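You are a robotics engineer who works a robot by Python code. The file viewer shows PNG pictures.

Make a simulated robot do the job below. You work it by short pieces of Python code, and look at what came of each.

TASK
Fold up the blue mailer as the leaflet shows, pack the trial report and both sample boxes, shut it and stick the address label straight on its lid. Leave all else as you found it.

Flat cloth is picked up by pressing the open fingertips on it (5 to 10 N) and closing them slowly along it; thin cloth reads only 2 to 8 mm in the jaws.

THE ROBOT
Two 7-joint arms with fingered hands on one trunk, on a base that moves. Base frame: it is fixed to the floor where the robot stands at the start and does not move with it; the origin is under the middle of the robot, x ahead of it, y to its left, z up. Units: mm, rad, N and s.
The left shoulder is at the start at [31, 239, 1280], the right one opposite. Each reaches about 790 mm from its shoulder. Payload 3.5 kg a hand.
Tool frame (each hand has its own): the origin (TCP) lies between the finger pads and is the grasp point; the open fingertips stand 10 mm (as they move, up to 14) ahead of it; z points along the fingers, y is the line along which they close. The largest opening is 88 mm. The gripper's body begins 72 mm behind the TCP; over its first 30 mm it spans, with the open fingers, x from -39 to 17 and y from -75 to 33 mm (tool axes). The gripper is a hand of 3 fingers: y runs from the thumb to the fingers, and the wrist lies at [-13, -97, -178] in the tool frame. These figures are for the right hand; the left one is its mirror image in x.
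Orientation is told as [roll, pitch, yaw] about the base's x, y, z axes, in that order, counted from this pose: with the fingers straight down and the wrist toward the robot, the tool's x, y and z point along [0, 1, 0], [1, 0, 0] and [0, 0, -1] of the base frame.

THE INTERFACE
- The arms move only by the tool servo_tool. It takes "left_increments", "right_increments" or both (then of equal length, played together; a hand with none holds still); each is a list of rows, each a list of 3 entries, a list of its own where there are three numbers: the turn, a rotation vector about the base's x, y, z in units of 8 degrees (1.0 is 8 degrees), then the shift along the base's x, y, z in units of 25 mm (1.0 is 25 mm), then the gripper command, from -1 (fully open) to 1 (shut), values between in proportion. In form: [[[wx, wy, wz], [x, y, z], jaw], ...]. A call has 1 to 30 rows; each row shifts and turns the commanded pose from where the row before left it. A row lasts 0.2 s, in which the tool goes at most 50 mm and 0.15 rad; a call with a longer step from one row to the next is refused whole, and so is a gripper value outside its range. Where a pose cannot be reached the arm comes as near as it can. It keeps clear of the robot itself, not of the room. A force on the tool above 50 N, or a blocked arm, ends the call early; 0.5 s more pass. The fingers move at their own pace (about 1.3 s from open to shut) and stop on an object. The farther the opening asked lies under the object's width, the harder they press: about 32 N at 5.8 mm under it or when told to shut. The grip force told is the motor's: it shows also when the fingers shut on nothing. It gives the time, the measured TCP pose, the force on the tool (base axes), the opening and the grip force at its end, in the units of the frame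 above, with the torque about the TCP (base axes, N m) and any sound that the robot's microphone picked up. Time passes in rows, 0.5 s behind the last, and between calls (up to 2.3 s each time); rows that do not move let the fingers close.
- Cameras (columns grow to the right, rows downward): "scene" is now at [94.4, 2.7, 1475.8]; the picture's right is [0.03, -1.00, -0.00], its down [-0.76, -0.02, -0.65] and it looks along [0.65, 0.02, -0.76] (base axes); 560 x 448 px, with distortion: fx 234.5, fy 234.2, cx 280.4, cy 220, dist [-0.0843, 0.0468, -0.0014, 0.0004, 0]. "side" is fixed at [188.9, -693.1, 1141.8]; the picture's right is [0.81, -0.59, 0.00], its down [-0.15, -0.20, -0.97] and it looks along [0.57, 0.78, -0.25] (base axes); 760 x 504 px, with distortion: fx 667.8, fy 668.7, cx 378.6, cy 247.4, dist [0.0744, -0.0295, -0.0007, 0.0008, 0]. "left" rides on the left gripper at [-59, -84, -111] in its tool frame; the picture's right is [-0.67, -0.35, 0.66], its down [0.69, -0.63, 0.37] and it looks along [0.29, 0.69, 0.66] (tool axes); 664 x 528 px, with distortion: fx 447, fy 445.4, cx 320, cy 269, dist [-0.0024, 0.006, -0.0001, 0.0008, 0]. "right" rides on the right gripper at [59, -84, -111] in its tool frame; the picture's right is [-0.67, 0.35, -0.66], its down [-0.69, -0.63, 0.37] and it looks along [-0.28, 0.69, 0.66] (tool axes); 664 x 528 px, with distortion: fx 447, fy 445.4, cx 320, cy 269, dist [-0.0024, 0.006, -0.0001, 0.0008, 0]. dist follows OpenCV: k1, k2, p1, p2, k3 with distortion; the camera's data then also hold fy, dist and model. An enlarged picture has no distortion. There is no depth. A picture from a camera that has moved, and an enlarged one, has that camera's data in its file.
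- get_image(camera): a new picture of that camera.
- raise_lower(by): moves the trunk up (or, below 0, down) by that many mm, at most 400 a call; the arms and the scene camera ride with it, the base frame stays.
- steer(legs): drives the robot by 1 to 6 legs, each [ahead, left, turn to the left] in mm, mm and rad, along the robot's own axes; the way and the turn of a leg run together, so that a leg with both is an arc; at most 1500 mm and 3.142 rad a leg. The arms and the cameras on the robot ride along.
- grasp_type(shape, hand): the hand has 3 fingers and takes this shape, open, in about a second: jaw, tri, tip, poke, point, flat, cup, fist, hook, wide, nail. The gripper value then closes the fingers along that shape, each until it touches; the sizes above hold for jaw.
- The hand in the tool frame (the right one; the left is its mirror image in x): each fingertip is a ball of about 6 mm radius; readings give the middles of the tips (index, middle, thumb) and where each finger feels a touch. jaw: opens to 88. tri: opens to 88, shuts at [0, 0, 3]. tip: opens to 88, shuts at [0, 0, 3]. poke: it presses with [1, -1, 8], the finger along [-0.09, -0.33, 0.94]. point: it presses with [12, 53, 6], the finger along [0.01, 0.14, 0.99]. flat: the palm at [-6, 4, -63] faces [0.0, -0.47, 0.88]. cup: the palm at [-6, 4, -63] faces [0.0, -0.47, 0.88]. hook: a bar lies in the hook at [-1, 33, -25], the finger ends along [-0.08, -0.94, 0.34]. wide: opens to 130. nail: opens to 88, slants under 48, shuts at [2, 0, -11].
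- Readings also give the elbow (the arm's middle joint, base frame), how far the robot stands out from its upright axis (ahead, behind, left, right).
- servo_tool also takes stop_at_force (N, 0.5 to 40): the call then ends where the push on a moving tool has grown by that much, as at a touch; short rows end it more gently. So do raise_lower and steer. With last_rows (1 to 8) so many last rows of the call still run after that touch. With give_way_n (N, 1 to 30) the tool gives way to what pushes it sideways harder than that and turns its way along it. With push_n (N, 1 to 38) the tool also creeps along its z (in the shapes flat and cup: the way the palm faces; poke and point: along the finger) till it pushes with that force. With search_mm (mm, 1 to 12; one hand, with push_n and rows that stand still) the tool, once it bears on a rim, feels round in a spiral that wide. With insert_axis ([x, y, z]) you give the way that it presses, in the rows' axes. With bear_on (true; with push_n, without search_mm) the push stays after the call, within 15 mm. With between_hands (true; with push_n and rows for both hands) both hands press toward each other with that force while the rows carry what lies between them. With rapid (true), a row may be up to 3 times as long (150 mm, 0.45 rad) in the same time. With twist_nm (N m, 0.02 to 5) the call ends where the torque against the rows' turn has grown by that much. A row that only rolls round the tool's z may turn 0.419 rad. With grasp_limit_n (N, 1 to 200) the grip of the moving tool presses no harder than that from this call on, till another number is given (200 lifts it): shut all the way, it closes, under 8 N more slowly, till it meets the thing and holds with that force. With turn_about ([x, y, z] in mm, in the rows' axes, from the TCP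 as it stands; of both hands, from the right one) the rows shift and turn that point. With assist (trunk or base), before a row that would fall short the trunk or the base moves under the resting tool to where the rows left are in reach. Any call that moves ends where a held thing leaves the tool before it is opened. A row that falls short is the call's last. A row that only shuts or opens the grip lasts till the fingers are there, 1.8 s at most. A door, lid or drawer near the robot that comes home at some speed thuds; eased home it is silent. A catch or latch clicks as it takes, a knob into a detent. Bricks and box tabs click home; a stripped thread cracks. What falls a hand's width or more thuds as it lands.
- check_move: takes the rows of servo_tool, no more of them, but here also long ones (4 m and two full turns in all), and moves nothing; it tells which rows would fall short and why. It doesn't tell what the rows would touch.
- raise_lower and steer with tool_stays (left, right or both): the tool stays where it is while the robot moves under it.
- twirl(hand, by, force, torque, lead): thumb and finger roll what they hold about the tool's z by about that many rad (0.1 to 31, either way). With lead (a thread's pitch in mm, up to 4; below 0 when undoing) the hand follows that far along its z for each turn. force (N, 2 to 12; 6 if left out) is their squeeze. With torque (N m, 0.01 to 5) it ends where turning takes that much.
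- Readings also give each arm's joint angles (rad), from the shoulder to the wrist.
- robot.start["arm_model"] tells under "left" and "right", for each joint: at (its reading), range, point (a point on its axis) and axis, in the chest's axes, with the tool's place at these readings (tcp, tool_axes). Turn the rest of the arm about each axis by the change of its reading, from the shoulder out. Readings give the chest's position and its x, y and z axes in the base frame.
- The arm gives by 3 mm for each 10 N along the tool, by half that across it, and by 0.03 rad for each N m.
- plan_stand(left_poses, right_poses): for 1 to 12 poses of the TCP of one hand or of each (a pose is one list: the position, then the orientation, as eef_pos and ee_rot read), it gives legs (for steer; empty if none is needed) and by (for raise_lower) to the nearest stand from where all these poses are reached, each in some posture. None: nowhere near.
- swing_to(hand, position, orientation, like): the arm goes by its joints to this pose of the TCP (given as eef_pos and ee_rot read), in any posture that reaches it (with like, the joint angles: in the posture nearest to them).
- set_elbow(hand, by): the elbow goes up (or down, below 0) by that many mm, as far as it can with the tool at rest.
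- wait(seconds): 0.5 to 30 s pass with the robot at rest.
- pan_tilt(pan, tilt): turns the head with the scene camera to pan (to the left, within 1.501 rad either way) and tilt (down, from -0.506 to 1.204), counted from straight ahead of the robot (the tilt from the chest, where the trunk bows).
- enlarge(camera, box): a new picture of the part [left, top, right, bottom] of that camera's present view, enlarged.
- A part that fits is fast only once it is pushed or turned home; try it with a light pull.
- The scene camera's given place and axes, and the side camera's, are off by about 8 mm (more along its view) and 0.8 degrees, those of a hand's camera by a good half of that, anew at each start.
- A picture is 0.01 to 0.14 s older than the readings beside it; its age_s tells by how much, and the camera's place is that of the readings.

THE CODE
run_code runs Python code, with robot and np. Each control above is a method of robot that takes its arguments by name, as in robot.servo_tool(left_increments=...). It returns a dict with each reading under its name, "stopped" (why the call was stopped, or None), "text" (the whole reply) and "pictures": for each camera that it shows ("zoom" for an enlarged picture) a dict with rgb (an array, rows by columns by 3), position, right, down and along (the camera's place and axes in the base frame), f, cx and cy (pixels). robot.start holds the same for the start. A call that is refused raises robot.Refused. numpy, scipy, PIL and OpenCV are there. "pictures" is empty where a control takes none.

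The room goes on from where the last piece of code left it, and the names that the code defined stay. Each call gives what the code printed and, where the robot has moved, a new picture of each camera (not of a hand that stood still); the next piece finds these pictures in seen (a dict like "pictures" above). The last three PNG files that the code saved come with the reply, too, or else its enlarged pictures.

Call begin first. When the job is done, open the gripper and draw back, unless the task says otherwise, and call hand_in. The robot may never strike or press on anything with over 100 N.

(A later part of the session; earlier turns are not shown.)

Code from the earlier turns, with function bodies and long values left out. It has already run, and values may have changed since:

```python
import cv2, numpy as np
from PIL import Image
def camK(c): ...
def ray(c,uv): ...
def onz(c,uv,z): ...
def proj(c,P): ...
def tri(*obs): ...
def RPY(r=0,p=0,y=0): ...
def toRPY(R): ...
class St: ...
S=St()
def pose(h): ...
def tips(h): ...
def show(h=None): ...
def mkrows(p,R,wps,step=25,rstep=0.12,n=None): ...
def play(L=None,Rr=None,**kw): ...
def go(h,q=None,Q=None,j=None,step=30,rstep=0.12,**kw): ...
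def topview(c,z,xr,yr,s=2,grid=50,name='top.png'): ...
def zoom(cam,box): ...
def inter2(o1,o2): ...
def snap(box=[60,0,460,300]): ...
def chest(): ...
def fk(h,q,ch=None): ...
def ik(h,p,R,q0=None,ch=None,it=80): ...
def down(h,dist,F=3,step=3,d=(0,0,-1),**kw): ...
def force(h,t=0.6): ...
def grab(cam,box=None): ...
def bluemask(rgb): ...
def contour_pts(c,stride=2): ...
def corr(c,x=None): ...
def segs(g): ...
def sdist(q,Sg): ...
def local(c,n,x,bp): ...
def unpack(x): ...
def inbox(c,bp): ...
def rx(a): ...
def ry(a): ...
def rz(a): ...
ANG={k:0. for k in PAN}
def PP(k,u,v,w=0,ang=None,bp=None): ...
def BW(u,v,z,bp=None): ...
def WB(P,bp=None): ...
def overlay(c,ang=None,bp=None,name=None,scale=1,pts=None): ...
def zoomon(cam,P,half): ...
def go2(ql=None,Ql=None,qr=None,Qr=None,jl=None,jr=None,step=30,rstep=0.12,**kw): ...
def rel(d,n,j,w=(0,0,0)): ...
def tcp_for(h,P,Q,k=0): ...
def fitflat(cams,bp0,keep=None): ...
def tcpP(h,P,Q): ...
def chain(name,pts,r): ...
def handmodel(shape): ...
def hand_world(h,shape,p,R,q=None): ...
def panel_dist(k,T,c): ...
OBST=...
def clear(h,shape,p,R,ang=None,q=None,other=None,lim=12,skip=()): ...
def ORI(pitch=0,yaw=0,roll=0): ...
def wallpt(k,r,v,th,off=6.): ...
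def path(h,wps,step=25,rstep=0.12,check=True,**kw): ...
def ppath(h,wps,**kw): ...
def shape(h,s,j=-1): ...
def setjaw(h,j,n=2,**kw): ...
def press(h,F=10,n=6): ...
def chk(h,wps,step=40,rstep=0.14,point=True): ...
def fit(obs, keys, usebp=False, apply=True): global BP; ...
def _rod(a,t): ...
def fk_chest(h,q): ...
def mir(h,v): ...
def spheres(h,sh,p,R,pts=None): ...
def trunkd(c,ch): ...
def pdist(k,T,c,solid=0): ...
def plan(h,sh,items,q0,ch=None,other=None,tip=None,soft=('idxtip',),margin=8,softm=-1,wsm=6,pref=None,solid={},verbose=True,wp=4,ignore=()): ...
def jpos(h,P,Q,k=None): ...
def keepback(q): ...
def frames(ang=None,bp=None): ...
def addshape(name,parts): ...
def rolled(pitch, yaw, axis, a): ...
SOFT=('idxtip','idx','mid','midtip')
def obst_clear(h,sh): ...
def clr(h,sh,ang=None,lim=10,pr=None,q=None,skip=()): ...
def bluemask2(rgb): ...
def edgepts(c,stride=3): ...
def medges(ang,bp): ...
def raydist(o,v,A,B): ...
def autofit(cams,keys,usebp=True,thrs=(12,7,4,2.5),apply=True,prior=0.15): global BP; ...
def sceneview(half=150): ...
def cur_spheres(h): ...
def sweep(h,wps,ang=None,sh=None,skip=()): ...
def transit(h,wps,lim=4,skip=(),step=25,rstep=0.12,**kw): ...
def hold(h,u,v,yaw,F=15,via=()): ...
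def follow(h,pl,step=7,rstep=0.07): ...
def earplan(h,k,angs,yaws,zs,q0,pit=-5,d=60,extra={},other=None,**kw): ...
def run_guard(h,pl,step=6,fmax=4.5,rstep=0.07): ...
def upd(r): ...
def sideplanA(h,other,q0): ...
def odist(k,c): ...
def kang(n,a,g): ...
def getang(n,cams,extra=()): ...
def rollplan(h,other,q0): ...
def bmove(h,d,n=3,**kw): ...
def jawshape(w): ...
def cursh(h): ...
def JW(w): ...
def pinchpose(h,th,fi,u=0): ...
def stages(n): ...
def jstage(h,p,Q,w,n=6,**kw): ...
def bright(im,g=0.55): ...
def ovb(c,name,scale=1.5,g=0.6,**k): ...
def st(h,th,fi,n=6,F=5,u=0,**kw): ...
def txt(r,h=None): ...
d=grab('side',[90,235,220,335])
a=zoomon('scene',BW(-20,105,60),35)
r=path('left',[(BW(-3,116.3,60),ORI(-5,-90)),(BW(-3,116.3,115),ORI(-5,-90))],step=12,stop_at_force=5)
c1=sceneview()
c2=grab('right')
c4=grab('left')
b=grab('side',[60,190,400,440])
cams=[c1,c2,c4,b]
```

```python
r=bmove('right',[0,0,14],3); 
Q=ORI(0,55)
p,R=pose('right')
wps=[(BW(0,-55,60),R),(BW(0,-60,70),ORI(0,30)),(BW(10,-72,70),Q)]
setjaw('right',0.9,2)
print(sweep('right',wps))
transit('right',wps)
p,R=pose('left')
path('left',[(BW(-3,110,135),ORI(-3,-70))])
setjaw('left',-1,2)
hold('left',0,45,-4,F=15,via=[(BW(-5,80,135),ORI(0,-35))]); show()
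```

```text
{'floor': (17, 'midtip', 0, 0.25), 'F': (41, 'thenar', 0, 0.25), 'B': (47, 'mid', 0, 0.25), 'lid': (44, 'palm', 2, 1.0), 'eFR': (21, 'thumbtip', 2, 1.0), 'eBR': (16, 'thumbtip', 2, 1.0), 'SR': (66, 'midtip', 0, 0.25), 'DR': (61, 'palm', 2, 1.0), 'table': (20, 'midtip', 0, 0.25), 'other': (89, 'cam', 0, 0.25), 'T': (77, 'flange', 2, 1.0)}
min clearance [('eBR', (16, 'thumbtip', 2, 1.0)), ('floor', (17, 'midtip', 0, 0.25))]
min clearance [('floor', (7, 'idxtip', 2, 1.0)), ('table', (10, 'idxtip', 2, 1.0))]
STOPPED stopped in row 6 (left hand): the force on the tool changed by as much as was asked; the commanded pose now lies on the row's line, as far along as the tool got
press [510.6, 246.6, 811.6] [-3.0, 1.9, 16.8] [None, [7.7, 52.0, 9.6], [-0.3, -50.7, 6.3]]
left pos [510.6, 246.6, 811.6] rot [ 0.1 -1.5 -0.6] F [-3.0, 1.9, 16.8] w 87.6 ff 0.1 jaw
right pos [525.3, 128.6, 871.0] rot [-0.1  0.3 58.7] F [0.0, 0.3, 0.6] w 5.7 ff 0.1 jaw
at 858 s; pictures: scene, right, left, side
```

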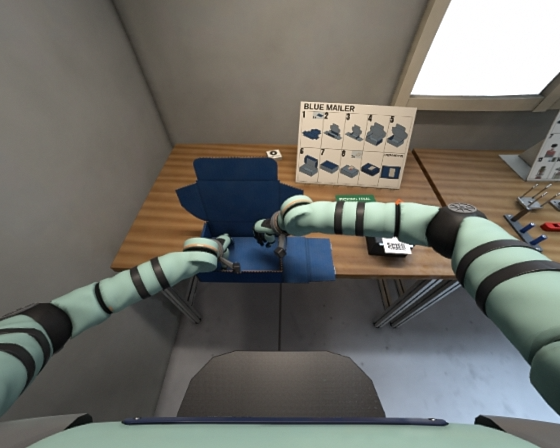

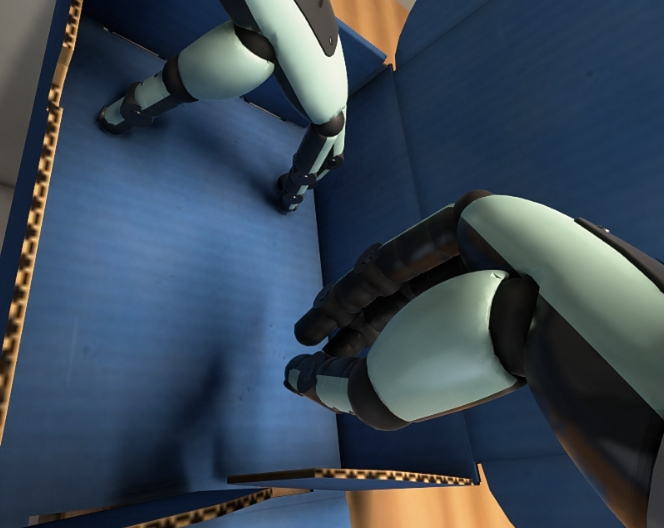

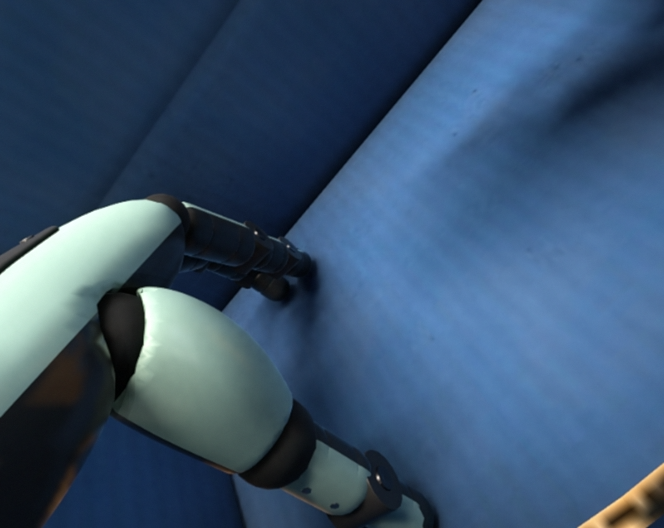

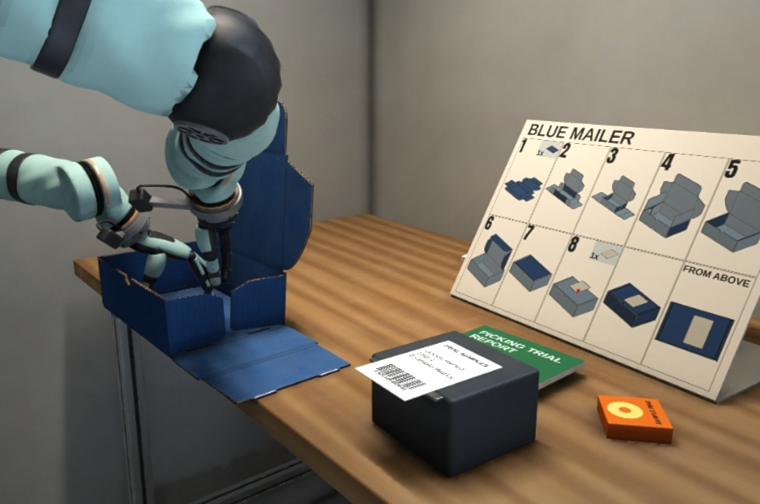

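```python
Q=ORI(0,60)
wps=[(BW(34,-74,64),Q),(BW(34,-114,64),Q)]
print(sweep('right',wps))
path('right',wps[:1]); r=path('right',wps[1:],step=5,stop_at_force=5); txt(r,'right')
c1=sceneview(); c2=grab('right'); b=grab('side',[60,190,400,440])
ANG['eBR']=75
autofit([c1,c2,b],['F','B','eFR','eBR'],usebp=False); ovb(b,'b.png',1); ovb(c2,'a.png',1)
```

```text
{'floor': (52, 'idxtip', 0, 1.0), 'F': (79, 'thumb', 0, 0.33), 'B': (24, 'mid', 0, 1.0), 'lid': (21, 'palm', 1, 1.0), 'T': (52, 'flange', 0, 1.0), 'eFR': (22, 'thumbtip', 0, 0.33), 'eBR': (-7, 'midtip', 1, 1.0), 'SR': (53, 'thumbtip', 1, 1.0), 'DR': (22, 'palm', 1, 1.0), 'table': (55, 'idxtip', 0, 1.0), 'other': (67, 'idx', 0, 0.33), 'KR': (87, 'thumbtip', 1, 1.0), 'IR': (92, 'thumbtip', 1, 1.0)}
['clock: 861.1', 'right_eef_pos: [550.8, 87.8, 863.9]', 'right_ee_rot: [0.004, 0.0, 1.106]', 'right_force: [1.4, -0.1, -0.6]', 'right_moment: [-0.03, 0.05, 0.01]', 'right_grip_width: 5.7', 'right_finger_force: 0.1', 'right_fingertips: [[4.2, 8.3, 3.2], [-8.4, 7.9, 2.7], [-0.1, -8.0, 2.5]]', 'stops so far: 2, the hardest at 51 N']
autofit {'F': (89.5, 0.3), 'B': (86.0, 0.1), 'eFR': (96.1, 0.3), 'eBR': (76.8, 0.2)} [512.06 199.72   3.6 ] [(304, 355), (659, 1108), (569, 608)] rms 0.91
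at 862 s; pictures: scene, right, left, side, b.png, a.png
```

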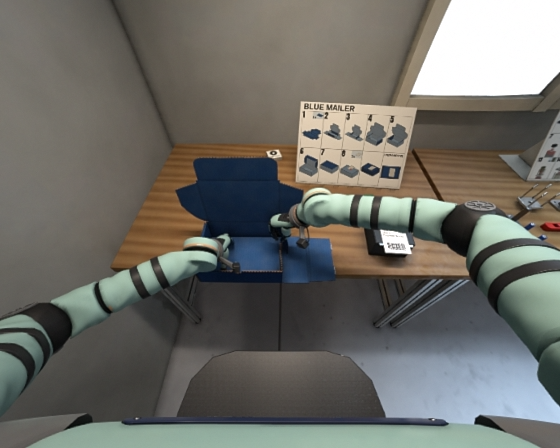

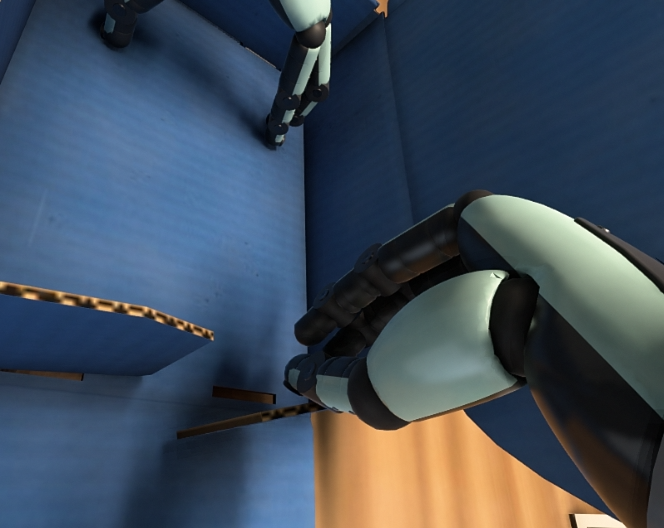

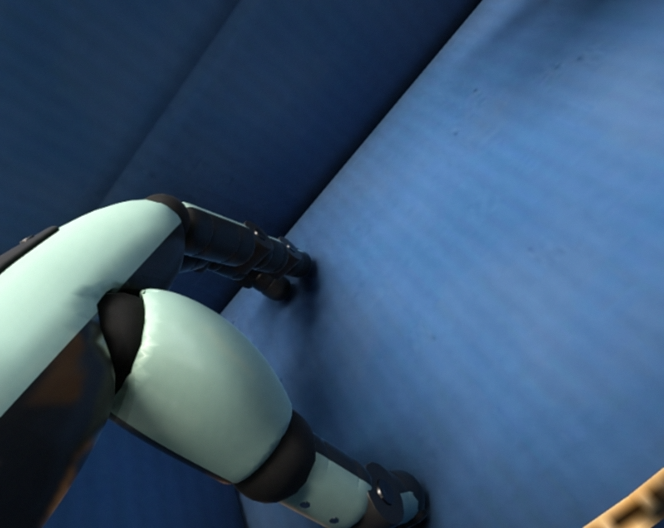

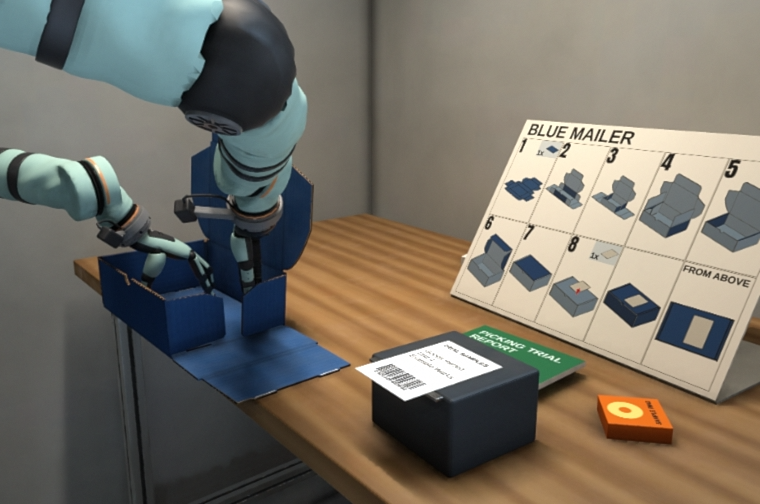

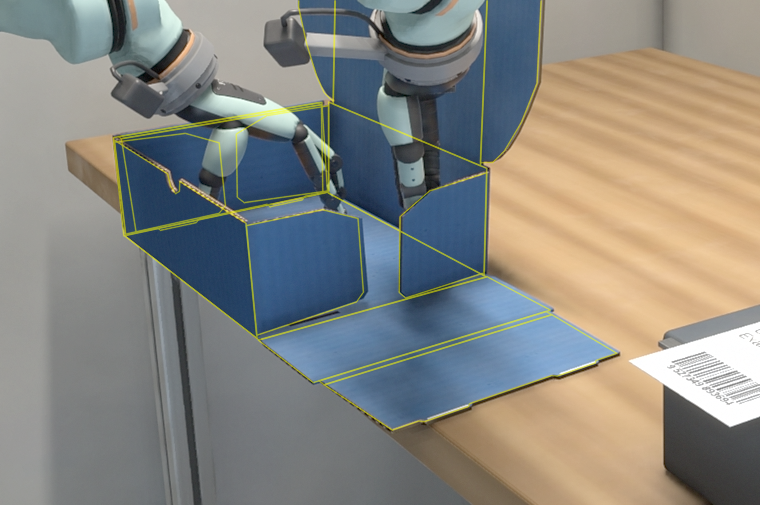

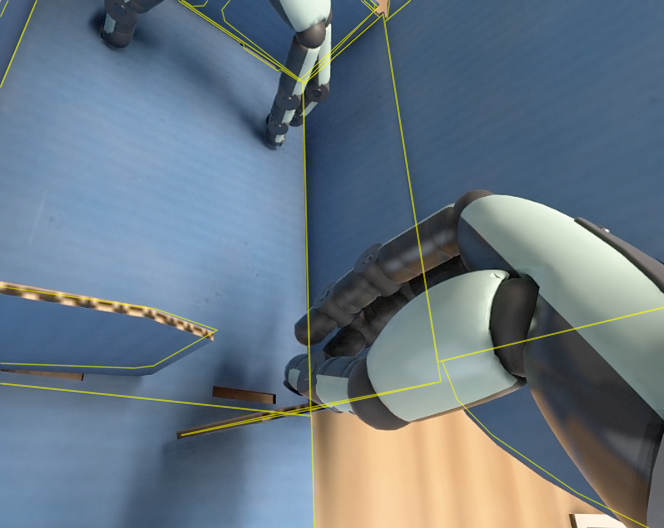

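```python
path('right',[(BW(34,-117,64),Q)],step=3)
path('right',[(BW(30,-85,64),Q),(BW(-25,-85,64),Q)],step=15)
r=path('right',[(BW(-25,-115,64),Q)],step=5,stop_at_force=5)
c2=grab('right'); b=grab('side',[60,190,400,440]); ANG['eFR']=75; ANG['eBR']=90
autofit([c2,b],['eFR','eBR'],usebp=False)
path('right',[(BW(-20,-90,64),Q),(BW(-10,-90,110),Q)],step=15)
c1=sceneview(); c2=grab('right'); b=grab('side',[60,190,400,440]); ANG['eFR']=90
autofit([c1,c2,b],['F','B','eFR','eBR'],usebp=True); ovb(b,'b.png',1); ovb(c2,'a.png',1)
```

```text
autofit {'eFR': (71.0, 0.5), 'eBR': (86.3, 0.7)} [512.06 199.72   3.6 ] [(595, 794), (558, 576)] rms 0.95
autofit {'F': (88.4, 0.1), 'B': (86.2, 0.1), 'eFR': (90.1, 0.4), 'eBR': (87.2, 0.6)} [512.54 198.94   3.47] [(281, 338), (636, 811), (589, 630)] rms 0.77
at 872 s; pictures: scene, right, side, b.png, a.png
```

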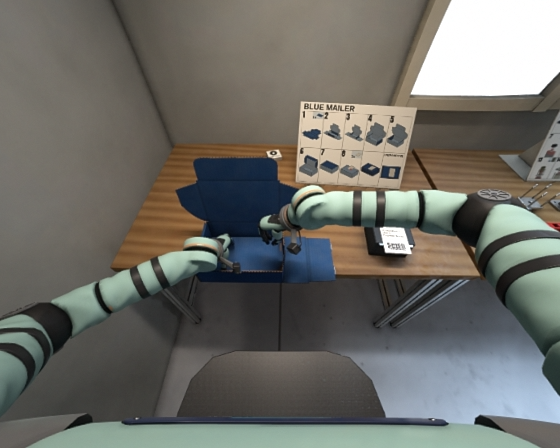

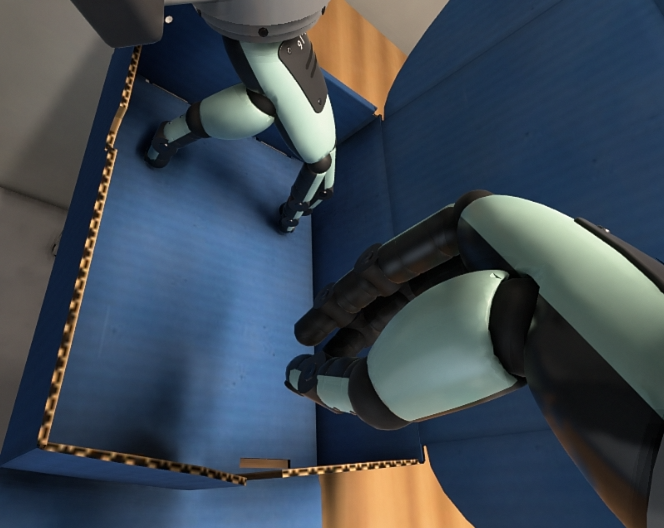

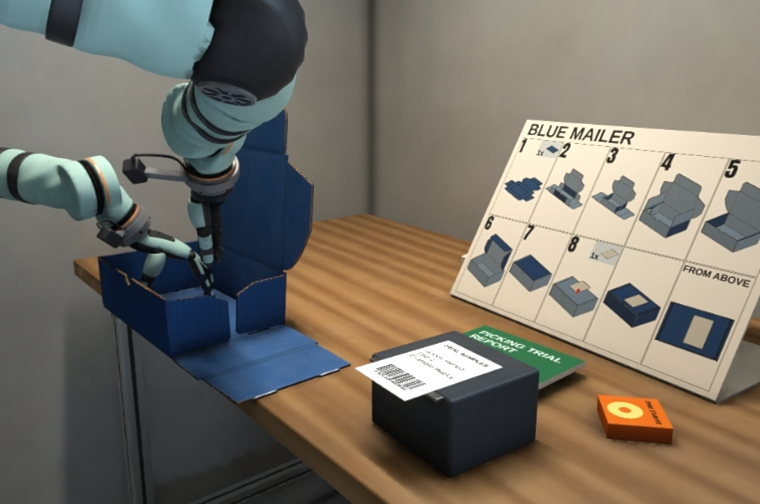

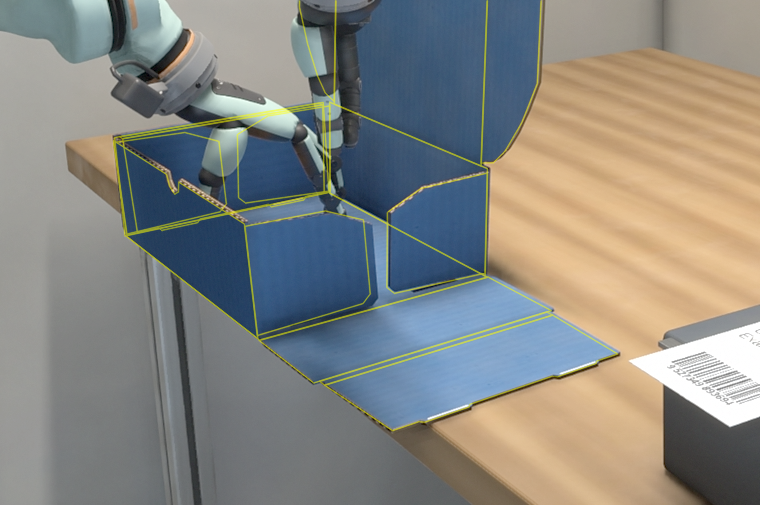

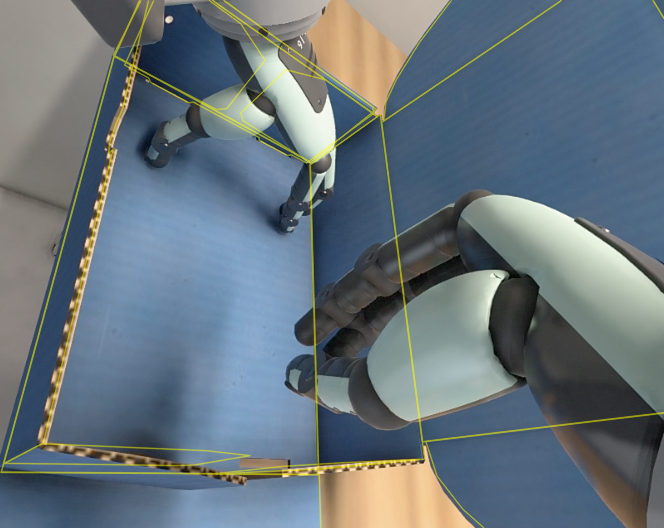

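```python
ANG['eFR']=82
BP=np.array([512.4,199.4,3.55])
OBST['table']=([470,-450,760],[1130,620,800])
oth=cur_spheres('left')
print(PP('IR',-75,-250), PP('IR',-66,-250))
PA=sideplanA('right',oth,np.array(S.last['right_joint angles']))
for p,R,q in PA: 
    n_,c_,r_=spheres('right','flat',p,R); print(np.round(p),[np.round(c_[n_.index(k)],1).tolist() for k in ('idxtip','midtip')])
print(S.last['right_joint angles'])
```

```text
[453.02 -54.76 801.71] [462.01 -54.21 801.71]
[-0.08  0.55 -1.    1.61 -1.07 -0.86  2.09] 0.00021890201741890588
0 [ -0. -30.   8.] err 0.0 [-0.1  0.6 -1.   1.6 -1.1 -0.9  2.1] {}
1 [ -0. -30.   6.] err 0.0 [-0.   0.5 -1.   1.6 -1.  -0.9  2.1] {'midtip/table': -1}
2 [  5. -32.   4.] err 0.1 [-0.1  0.5 -1.   1.6 -1.  -0.8  2.1] {'mid/IR': -2, 'midtip/table': -1}
3 [ -2. -31.   9.] err 0.0 [-0.   0.6 -1.   1.8 -0.9 -0.9  1.9] {'idx/IR': -1, 'mid/IR': 0}
4 [ -7. -32.  13.] err 0.1 [-0.   0.6 -1.   1.9 -0.8 -1.   1.8] {'idx/IR': -2}
5 [-12. -31.  16.] err 0.1 [ 0.   0.6 -1.   2.  -0.6 -1.1  1.5] {'idx/IR': -1}
6 [-17. -28.  19.] err 0.1 [ 0.   0.5 -1.   2.1 -0.4 -1.3  1.3] {'idx/IR': -1}
7 [-22. -23.  23.] err 0.0 [ 0.1  0.4 -1.   2.1 -0.3 -1.5  1.2] {}
[380. -75. 712.] [[423.3, -55.0, 773.5], [435.9, -72.1, 774.0]]
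[405. -71. 712.] [[449.2, -53.0, 773.4], [461.3, -70.5, 774.0]]
[406. -71. 731.] [[449.3, -56.7, 794.3], [461.4, -74.3, 793.8]]
[409. -77. 755.] [[451.4, -56.5, 817.1], [463.9, -73.7, 818.3]]
[418. -74. 789.] [[456.8, -48.3, 851.0], [469.6, -65.1, 853.8]]
[420. -56. 831.] [[458.3, -24.4, 890.8], [471.5, -40.6, 895.0]]
[417. -25. 864.] [[456.2, 12.0, 920.1], [469.4, -3.8, 925.5]]
[413.  18. 887.] [[453.4, 61.6, 936.2], [467.5, 47.0, 942.5]]
[1.215, 0.597, -1.431, 1.653, 1.234, -0.827, 0.625]
at 872 s; pictures: none, as the robot has not moved
```

```python
def sideplanB(h,other,q0):
    n='R'; s=-1; IT=np.array([10.7,80,-20.])
    spec=[(-98,-9,12),(-75,-9,12),(-75,0,11),(-73,9,11),(-62,16,11),(-56,28,10),(-55,45,9),(-55,65,8),(-55,88,8)]
    items=[(PP('I'+n,u,s*234,-o,{'S'+n:a}),{'S'+n:max(a,0)}) for u,a,o in spec]
    prefs=[rolled(-30,0 if a<20 else 8,(s,0,0),min(max(a,0),90)*0.25) for u,a,o in spec]
    q0,e,_=ik(h,items[0][0]-prefs[0]@mir(h,IT),prefs[0],q0); print(q0,e)
    return plan(h,'flat',items,q0,solid={'I'+n:1},other=other,tip=IT,pref=prefs,soft=SOFT,softm=0,wp=15,wsm=3,margin=6)[0]
PA=sideplanB('right',oth,np.array(S.last['right_joint angles']))
MT=np.array([-8.8,89,-16.]); IT=np.array([10.7,80,-20.])
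for p,R,q in PA: print(np.round(p),np.round(p+R@IT,1),np.round(p+R@MT,1),np.round(WB(p+R@MT),1))
p0,Q0,_=PA[0]
wps=[(BW(-40,-150,140),ORI(0,45)),(np.array([385,-75,900.]),ORI(-15,15))]
transit('right',wps); shape('right','flat'); show()
print(sweep('right',[(np.array([365,-70,820.]),Q0),(p0+[-8,0,0],Q0)]))
```

```text
[-0.02  0.48 -1.12  1.6  -0.89 -1.17  2.16] 2.6718904962980066e-05
0 [  1. -29.   3.] err 0.0 [-0.   0.5 -1.1  1.6 -0.9 -1.1  2.2] {}
1 [  0. -30.   0.] err 0.0 [ 0.   0.5 -1.1  1.6 -0.9 -1.1  2.1] {}
2 [  0. -30.  -1.] err 0.0 [ 0.   0.5 -1.1  1.7 -0.8 -1.2  2.1] {'mid/IR': 0}
3 [ -2. -30.   1.] err 0.0 [ 0.   0.5 -1.1  1.7 -0.7 -1.2  2. ] {}
4 [ -4. -32.   3.] err 0.1 [ 0.   0.5 -1.1  1.8 -0.7 -1.2  2. ] {'idx/IR': -1, 'idxtip/IR': 0}
5 [ -8. -33.  13.] err 0.1 [ 0.1  0.7 -1.1  1.9 -0.7 -1.1  1.9] {'idx/IR': -1}
6 [-12. -31.  17.] err 0.1 [ 0.1  0.6 -1.1  2.  -0.6 -1.2  1.7] {'idx/IR': -1}
7 [-17. -29.  19.] err 0.1 [ 0.1  0.6 -1.1  2.1 -0.4 -1.4  1.5] {'idx/IR': -1}
8 [-22. -23.  23.] err 0.0 [ 0.2  0.4 -1.1  2.1 -0.2 -1.6  1.3] {}
[371. -54. 715.] [428.9 -36.9 771.8] [441.  -55.1 772.5] [ -87.1 -249.6  -27.5]
[393. -50. 715.] [451.8 -35.5 771.8] [462.9 -54.3 772.8] [ -65.2 -250.2  -27.2]
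[394. -52. 733.] [452.  -38.8 790.5] [462.9 -57.7 791.4] [ -65.3 -253.6   -8.6]
[396. -55. 752.] [454.  -39.  808.5] [465.  -57.8 810.2] [ -63.2 -253.8   10.2]
[409. -55. 764.] [464.9 -36.6 822.3] [476.  -55.3 825. ] [ -52.1 -251.9   25. ]
[419. -58. 787.] [470.5 -29.  846.2] [484.1 -45.6 849.9] [ -43.4 -242.8   49.9]
[420. -45. 819.] [470.3 -10.6 875.7] [484.3 -26.6 880.6] [ -42.  -223.9   80.6]
[417. -18. 849.] [468.4  20.9 901.4] [482.5   5.3 907.4] [ -41.9 -191.8  107.4]
[413.  18. 871.] [465.7  64.3 915.2] [480.7  49.9 921.9] [ -40.9 -147.3  121.9]
min clearance [('eFR', (37, 'thumbtip', 0, 0.14)), ('eBR', (47, 'midtip', 0, 0.14))]
left pos [509.6, 245.5, 809.7] rot [ 0.2 -0.9 -0.5] F [-0.8, 2.3, 13.8] w 77.3 ff 0.1 jaw
right pos [384.8, -76.6, 898.2] rot [ -0.3 -14.9  18.4] F [0.7, -0.5, -0.2] w 80.7 ff 0.0 flat
{'IR': (13, 'midtip', 1, 0.67), 'SR': (31, 'idx', 1, 0.78), 'KR': (25, 'idxtip', 1, 0.78), 'table': (40, 'midtip', 1, 0.89), 'floor': (85, 'thumbtip', 1, 0.78)}
at 878 s; pictures: scene, right, side
```

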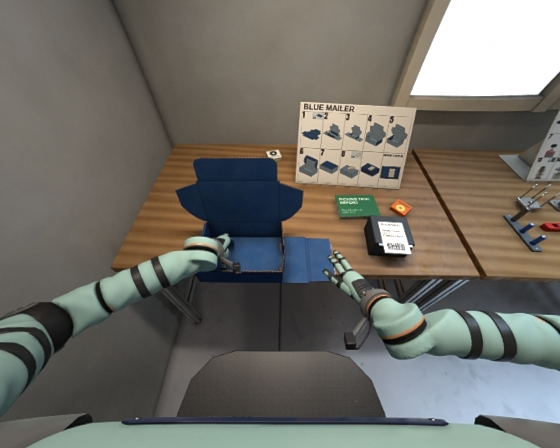

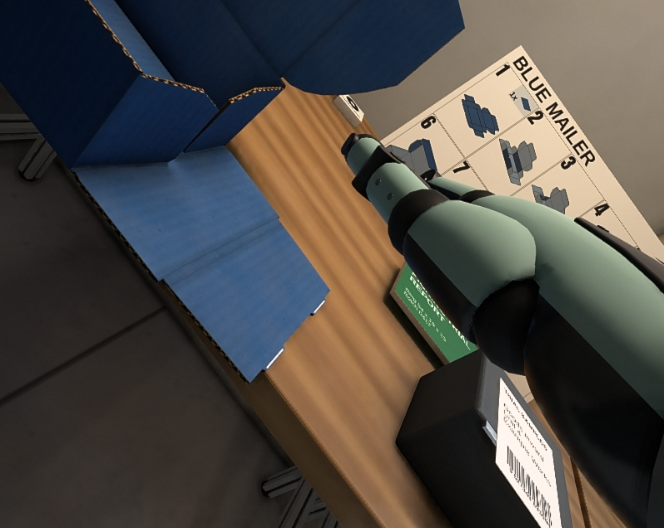

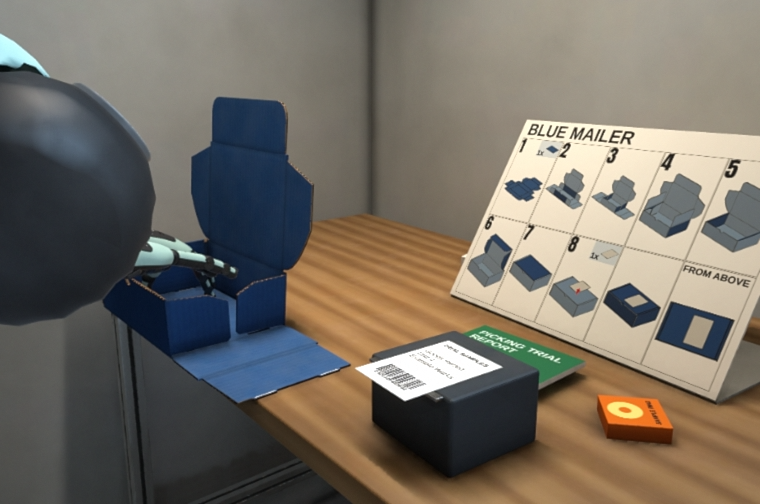

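```python
C=corr({**seen['right'],'cam':'right'})
print([np.round(onz(C,uv,800),1) for uv in [(272,392),(330,465),(370,515)]], np.round(onz(C,(251,381),802),1))
pA=PA[0][0]+[-6,0,8]; 
transit('right',[(np.array([362,-62,820.]),Q0),(pA,Q0)])
r=path('right',[(PA[1][0]+[-2,0,8],PA[1][1])],step=4,stop_at_force=3); txt(r,'right'); print(np.round(tips('right'),1))
```

```text
[array([470.4, -97. , 800. ]), array([ 474.7, -156.3,  800. ]), array([ 477.8, -198.1,  800. ])] [458.9 -82.5 802. ]
min clearance [('IR', (12, 'midtip', 1, 0.78)), ('KR', (23, 'idxtip', 1, 0.78))]
CHECK right hand would fall short: row 4 (row 4: the arm would meet the robot's body; short by 11.0 mm and 0.0 rad; the last pose is in reach with the trunk moved by -50.0 mm; with assist the robot looks for a place from which the rows are in reach)
right fingertips at the last pose, as now bent (base frame): [[424.0, -38.0, 781.0], [436.0, -55.0, 781.0], [383.0, -19.0, 781.0]]
Traceback (most recent call last):
  File "code121", line 4, in <module>
    transit('right',[(np.array([362,-62,820.]),Q0),(pA,Q0)])
    ~~~~~~~^^^^^^^^^^^^^^^^^^^^^^^^^^^^^^^^^^^^^^^^^^^^^^^^^
  File "code59", line 23, in transit
    for wp in wps: r=path(h,[wp],step=step,rstep=rstep,**kw)
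                     ~~~~^^^^^^^^^^^^^^^^^^^^^^^^^^^^^^^^^^^
  File "code27", line 7, in path
    if 'every row is in reach' not in t: print('CHECK',t); raise RuntimeError('unreachable')
                                                           ^^^^^^^^^^^^^^^^^^^^^^^^^^^^^^^^^
RuntimeError: unreachable
at 882 s; pictures: scene, right, side
```

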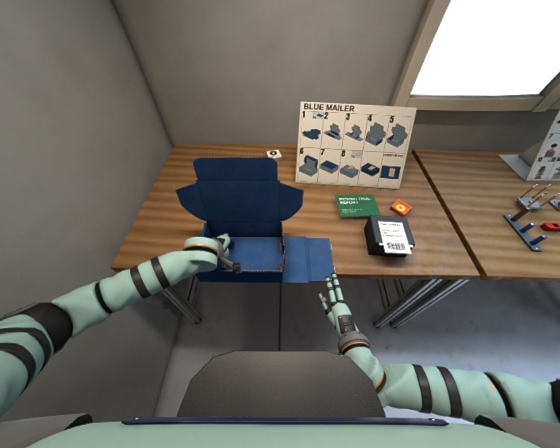

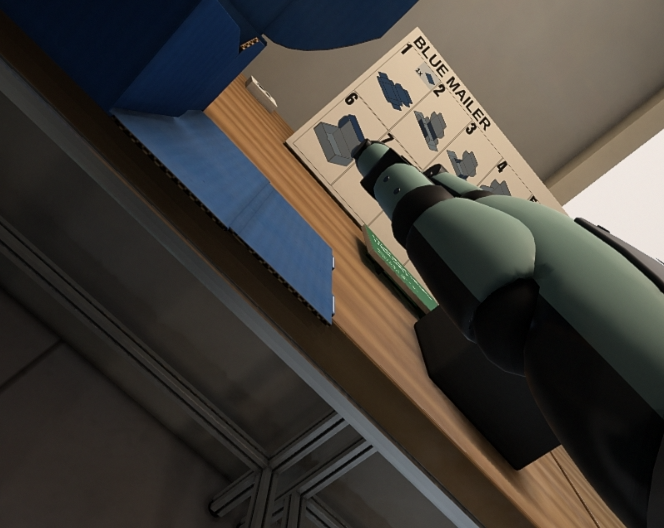

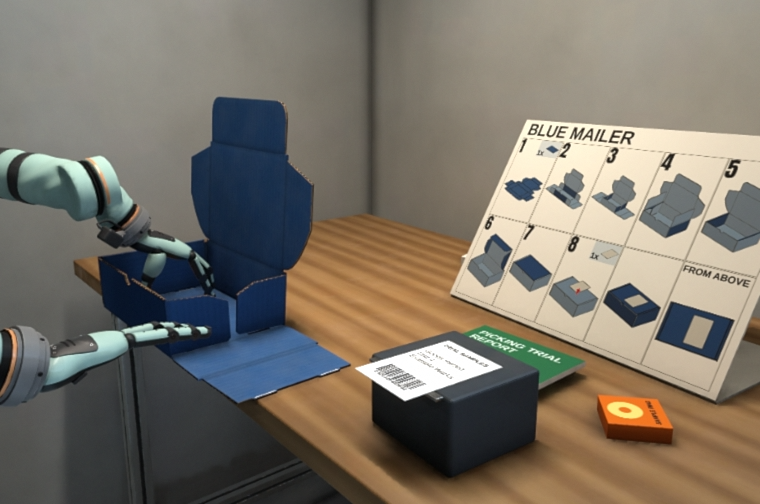

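```python
for yaw in (8,14,20):
  for pit in (-30,-26):
    Q=ORI(pit,yaw)
    w=[(np.array(P)-Q@MT,Q) for P in [(440,-58,830),(440,-58,784),(461,-56,784),(461,-57,810)]]
    print(yaw,pit,chk('right',w,point=False)[:150], np.round(w[2][0]+Q@IT))
```

```text
8 -30 right hand would fall short: row 4 (row 4: the arm would meet the robot's body; short by 12.0 mm and 0.0 rad; another posture of the arm reaches the l [447. -39. 783.]
8 -26 every row is in reach [447. -39. 784.]
14 -30 right hand would fall short: row 4 (row 4: the arm would meet the robot's body; short by 13.0 mm and 0.0 rad; another posture of the arm reaches the l [446. -40. 783.]
14 -26 every row is in reach [446. -40. 784.]
20 -30 every row is in reach [444. -42. 783.]
20 -26 every row is in reach [444. -42. 784.]
at 884 s; pictures: scene, side
```

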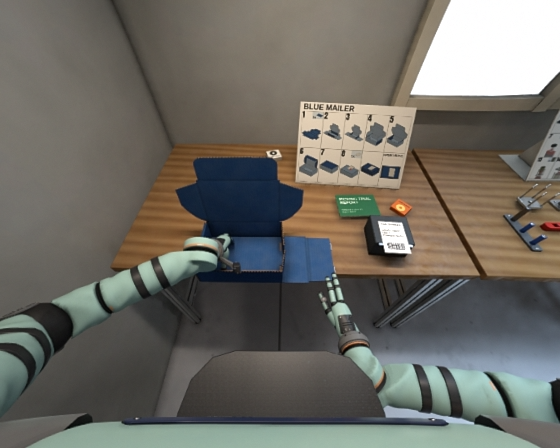

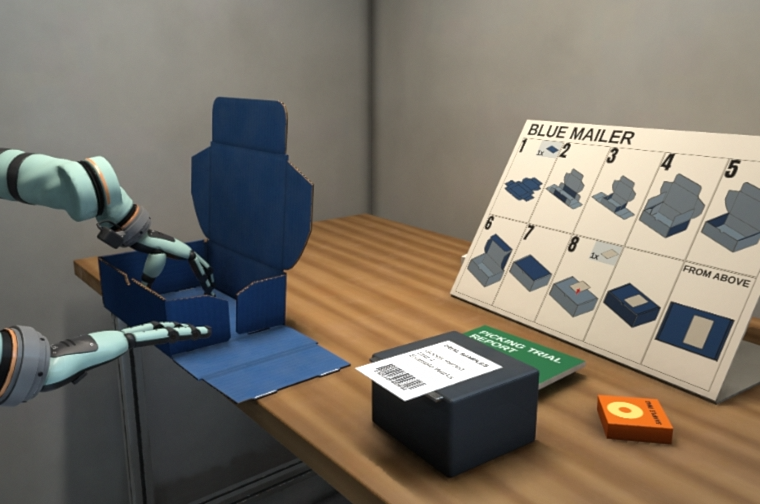

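```python
Q=ORI(-26,14)
mt=lambda P,Q: (np.array(P,float)-Q@MT,Q)
path('right',[mt((438,-58,830),Q),mt((438,-58,784),Q)],step=15)
r=path('right',[mt((462.5,-56,784),Q)],step=4,stop_at_force=2.5); print(r['right_force'],np.round(tips('right'),1),r.get('right_touch'))
r=path('right',[mt((463,-57,800),Q),mt((465,-57,814),Q)],step=3,stop_at_force=6); print(r['right_force'],np.round(tips('right'),1),r.get('right_touch'))
b=grab('side',[60,190,400,440]); Image.fromarray(b['rgb']).save('b.png')
```

```text
[0.4, 0.2, 0.4] [[447.2 -39.6 786.1]
 [462.  -55.3 785.7]
 [403.9 -28.6 787.8]] None
[-0.1, 0.4, -0.7] [[449.4 -41.3 813.7]
 [463.5 -56.1 813. ]
 [406.1 -29.8 815.3]] [None, [-8.7, 81.7, -33.6], None]
at 893 s; pictures: scene, right, side, b.png
```

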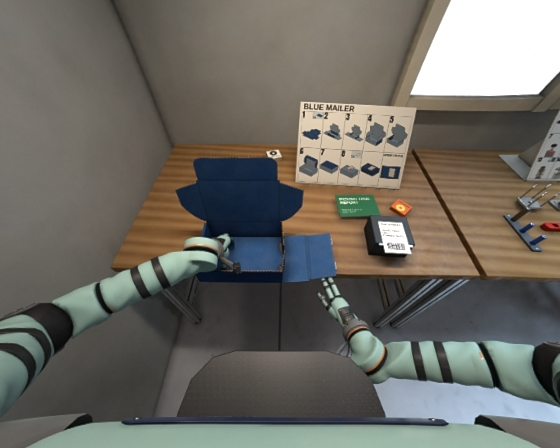

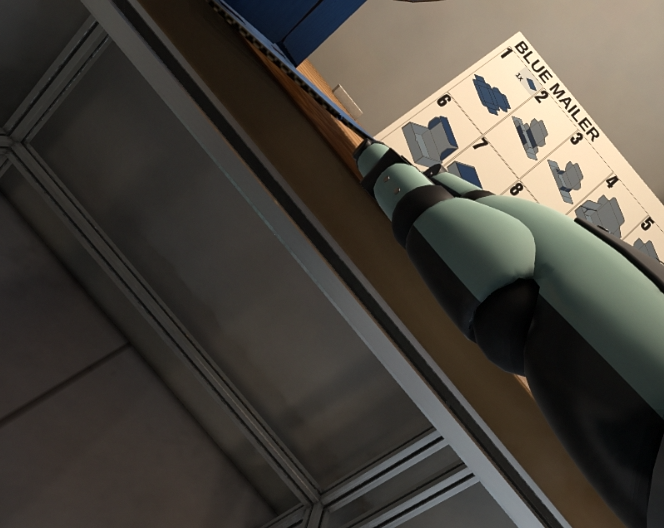

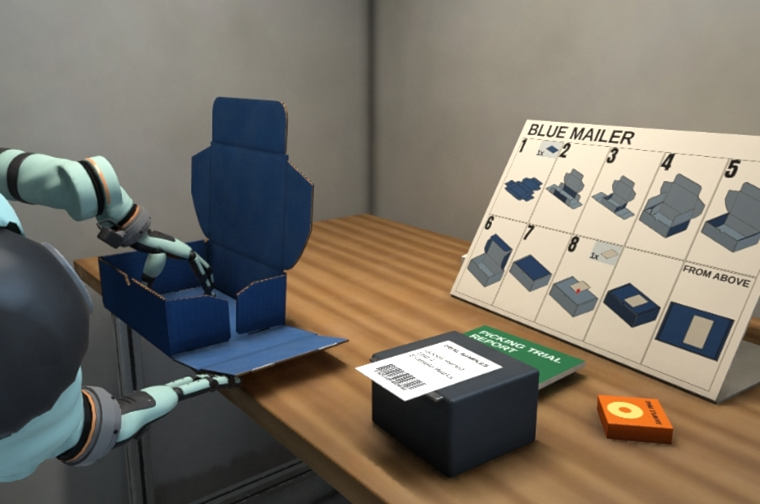

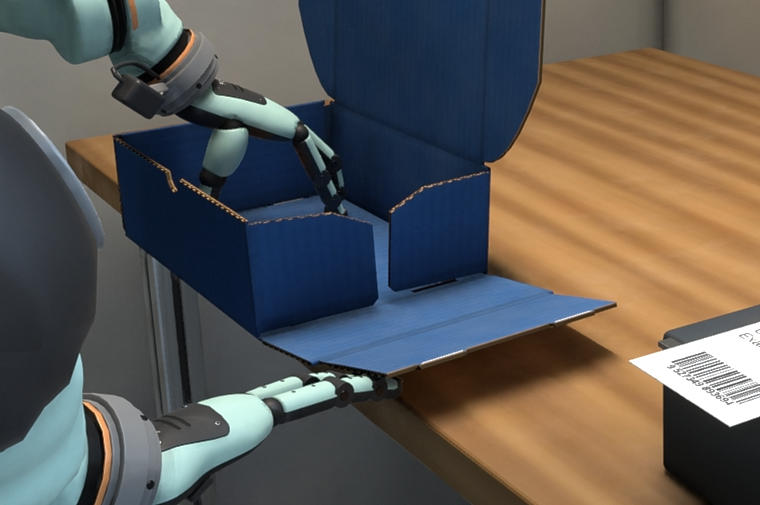

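```python
n='R'; s=-1
spec=[(-64,11,8,11),(-56,22,16,10),(-55,38,22,9),(-55,55,24,8),(-54,72,25,8),(-52,86,28,8)]
items=[(PP('IR',u,-232,-o,kang('R',a,g)),kang('R',a,g)) for u,a,g,o in spec]
prefs=[rolled(-28,12,(-1,0,0),a*0.25) for u,a,g,o in spec]
PA2=plan('right','flat',items,np.array(S.last['right_joint angles']),solid={'IR':1},other=cur_spheres('left'),tip=IT,pref=prefs,soft=SOFT,softm=0,wp=15,wsm=3,margin=6)[0]
for p,R,q in PA2: print(np.round(p),np.round(WB(p+R@IT),1),np.round(WB(p+R@MT),1))
print(np.round(WB(tips('right')),1))
run_guard('right',PA2[:3],step=6,fmax=5)
b=grab('side',[60,150,400,400]); c1=sceneview(); ANG.update(kang('R',38,22)); ovb(b,'b.png',1); ovb(c1,'a.png',1.5)
```

```text
0 [ -3. -28.  14.] err 0.0 [ 0.4  0.8 -1.5  1.8 -0.5 -1.3  2.2] {'idx/IR': -1}
1 [ -6. -29.  16.] err 0.1 [ 0.4  0.8 -1.5  1.9 -0.5 -1.3  2.1] {'idx/IR': -1}
2 [-10. -26.  17.] err 0.0 [ 0.4  0.8 -1.4  2.  -0.3 -1.5  1.9] {'idx/IR': 0}
3 [-15. -25.  19.] err 0.0 [ 0.4  0.7 -1.4  2.1 -0.1 -1.6  1.8] {}
4 [-19. -23.  20.] err 0.0 [ 0.5  0.6 -1.4  2.1 -0.  -1.8  1.7] {}
5 [-22. -21.  23.] err 0.0 [ 0.5  0.5 -1.3  2.1  0.  -1.9  1.6] {}
[408. -66. 762.] [ -64.  -232.3   17.1] [ -50.3 -249.2   18.7]
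[417. -61. 788.] [ -56.  -225.3   43.8] [ -42.  -241.9   46.3]
[416. -46. 823.] [ -55.  -206.3   74.6] [ -41.2 -222.9   78. ]
[413. -22. 849.] [ -55.  -179.1   97.4] [ -41.3 -195.5  102.1]
[413.   6. 865.] [ -54.  -147.9  110.6] [ -40.3 -163.9  116.4]
[413.  31. 872.] [ -52.  -118.8  113.8] [ -37.8 -134.1  120.3]
[[ -77.8 -236.3   13.7]
 [ -64.7 -252.    13. ]
 [-120.3 -222.2   15.3]]
  F [-0.8 -0.1 -1. ]  F [ 0.  -0.4 -1.5]  F [-0.3 -1.3 -1.1]
at 900 s; pictures: scene, right, side, b.png, a.png
```

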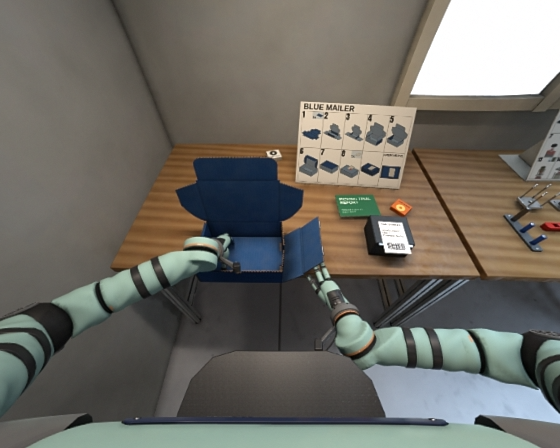

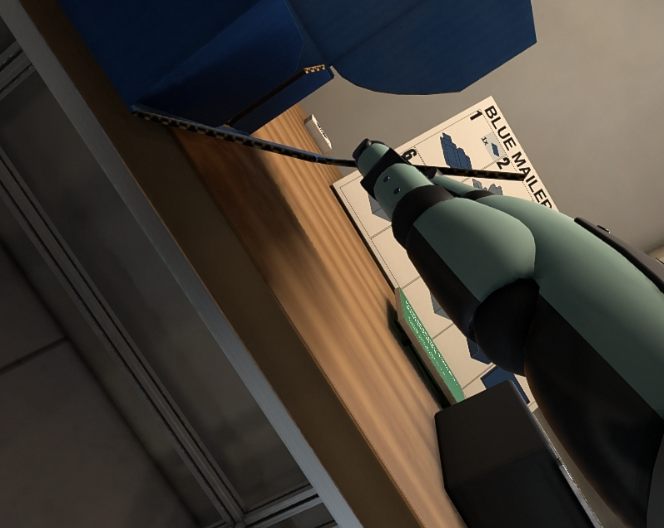

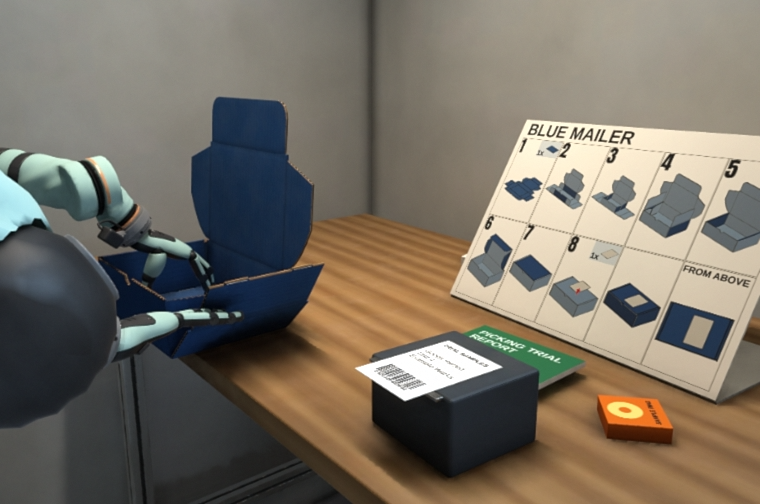

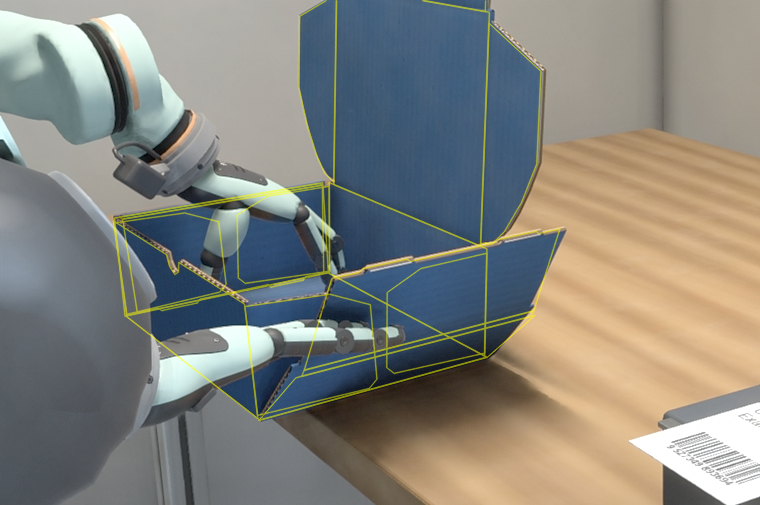

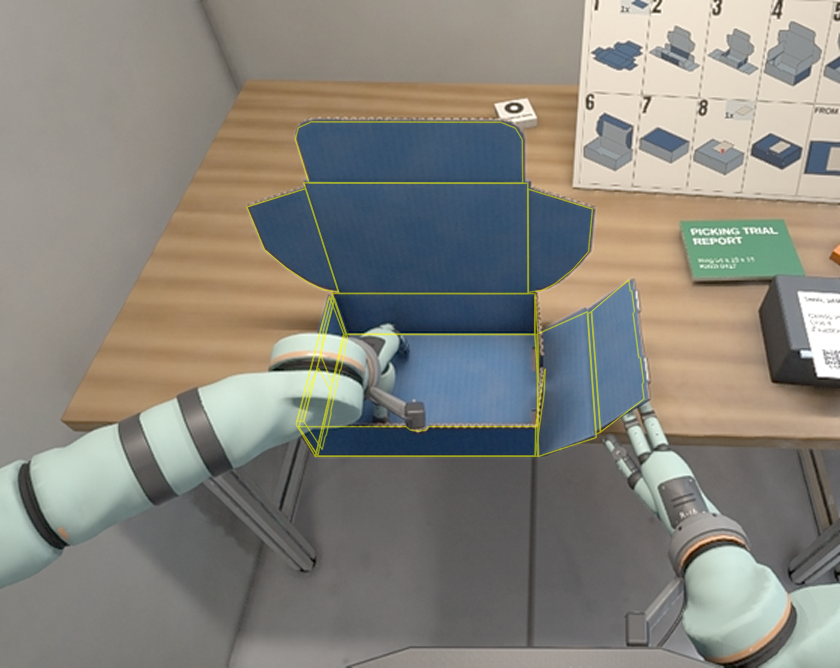

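```python
run_guard('right',PA2[3:],step=6,fmax=5)
b=grab('side',[60,120,400,400]); c1=sceneview(); c2=grab('right'); c4=grab('left'); ANG.update(kang('R',86,28)); ANG.update(eFR=88,eBR=88)
autofit([b,c1,c2,c4],['SR','KR','IR','F','B'],usebp=True)
ovb(b,'b.png',1); ovb(c1,'a.png',1.5); ovb(c2,'c.png',1); print(S.last['right_joint angles'])
```

```text
F [ 0.8 -1.   0.4]  F [-1.5 -0.3 -0.3]  F [-0.1 -2.7 -0.6]
autofit {'SR': (89.4, 0.4), 'KR': (14.2, 5.8), 'IR': (4.6, 5.9), 'F': (91.8, 0.4), 'B': (86.3, 0.1)} [511.97 197.02   3.44] [(320, 331), (252, 334), (329, 419), (129, 151)] rms 0.84
[0.468, 0.475, -1.326, 2.084, 0.028, -1.854, 1.613]
at 909 s; pictures: scene, right, side, b.png, a.png, c.png
```

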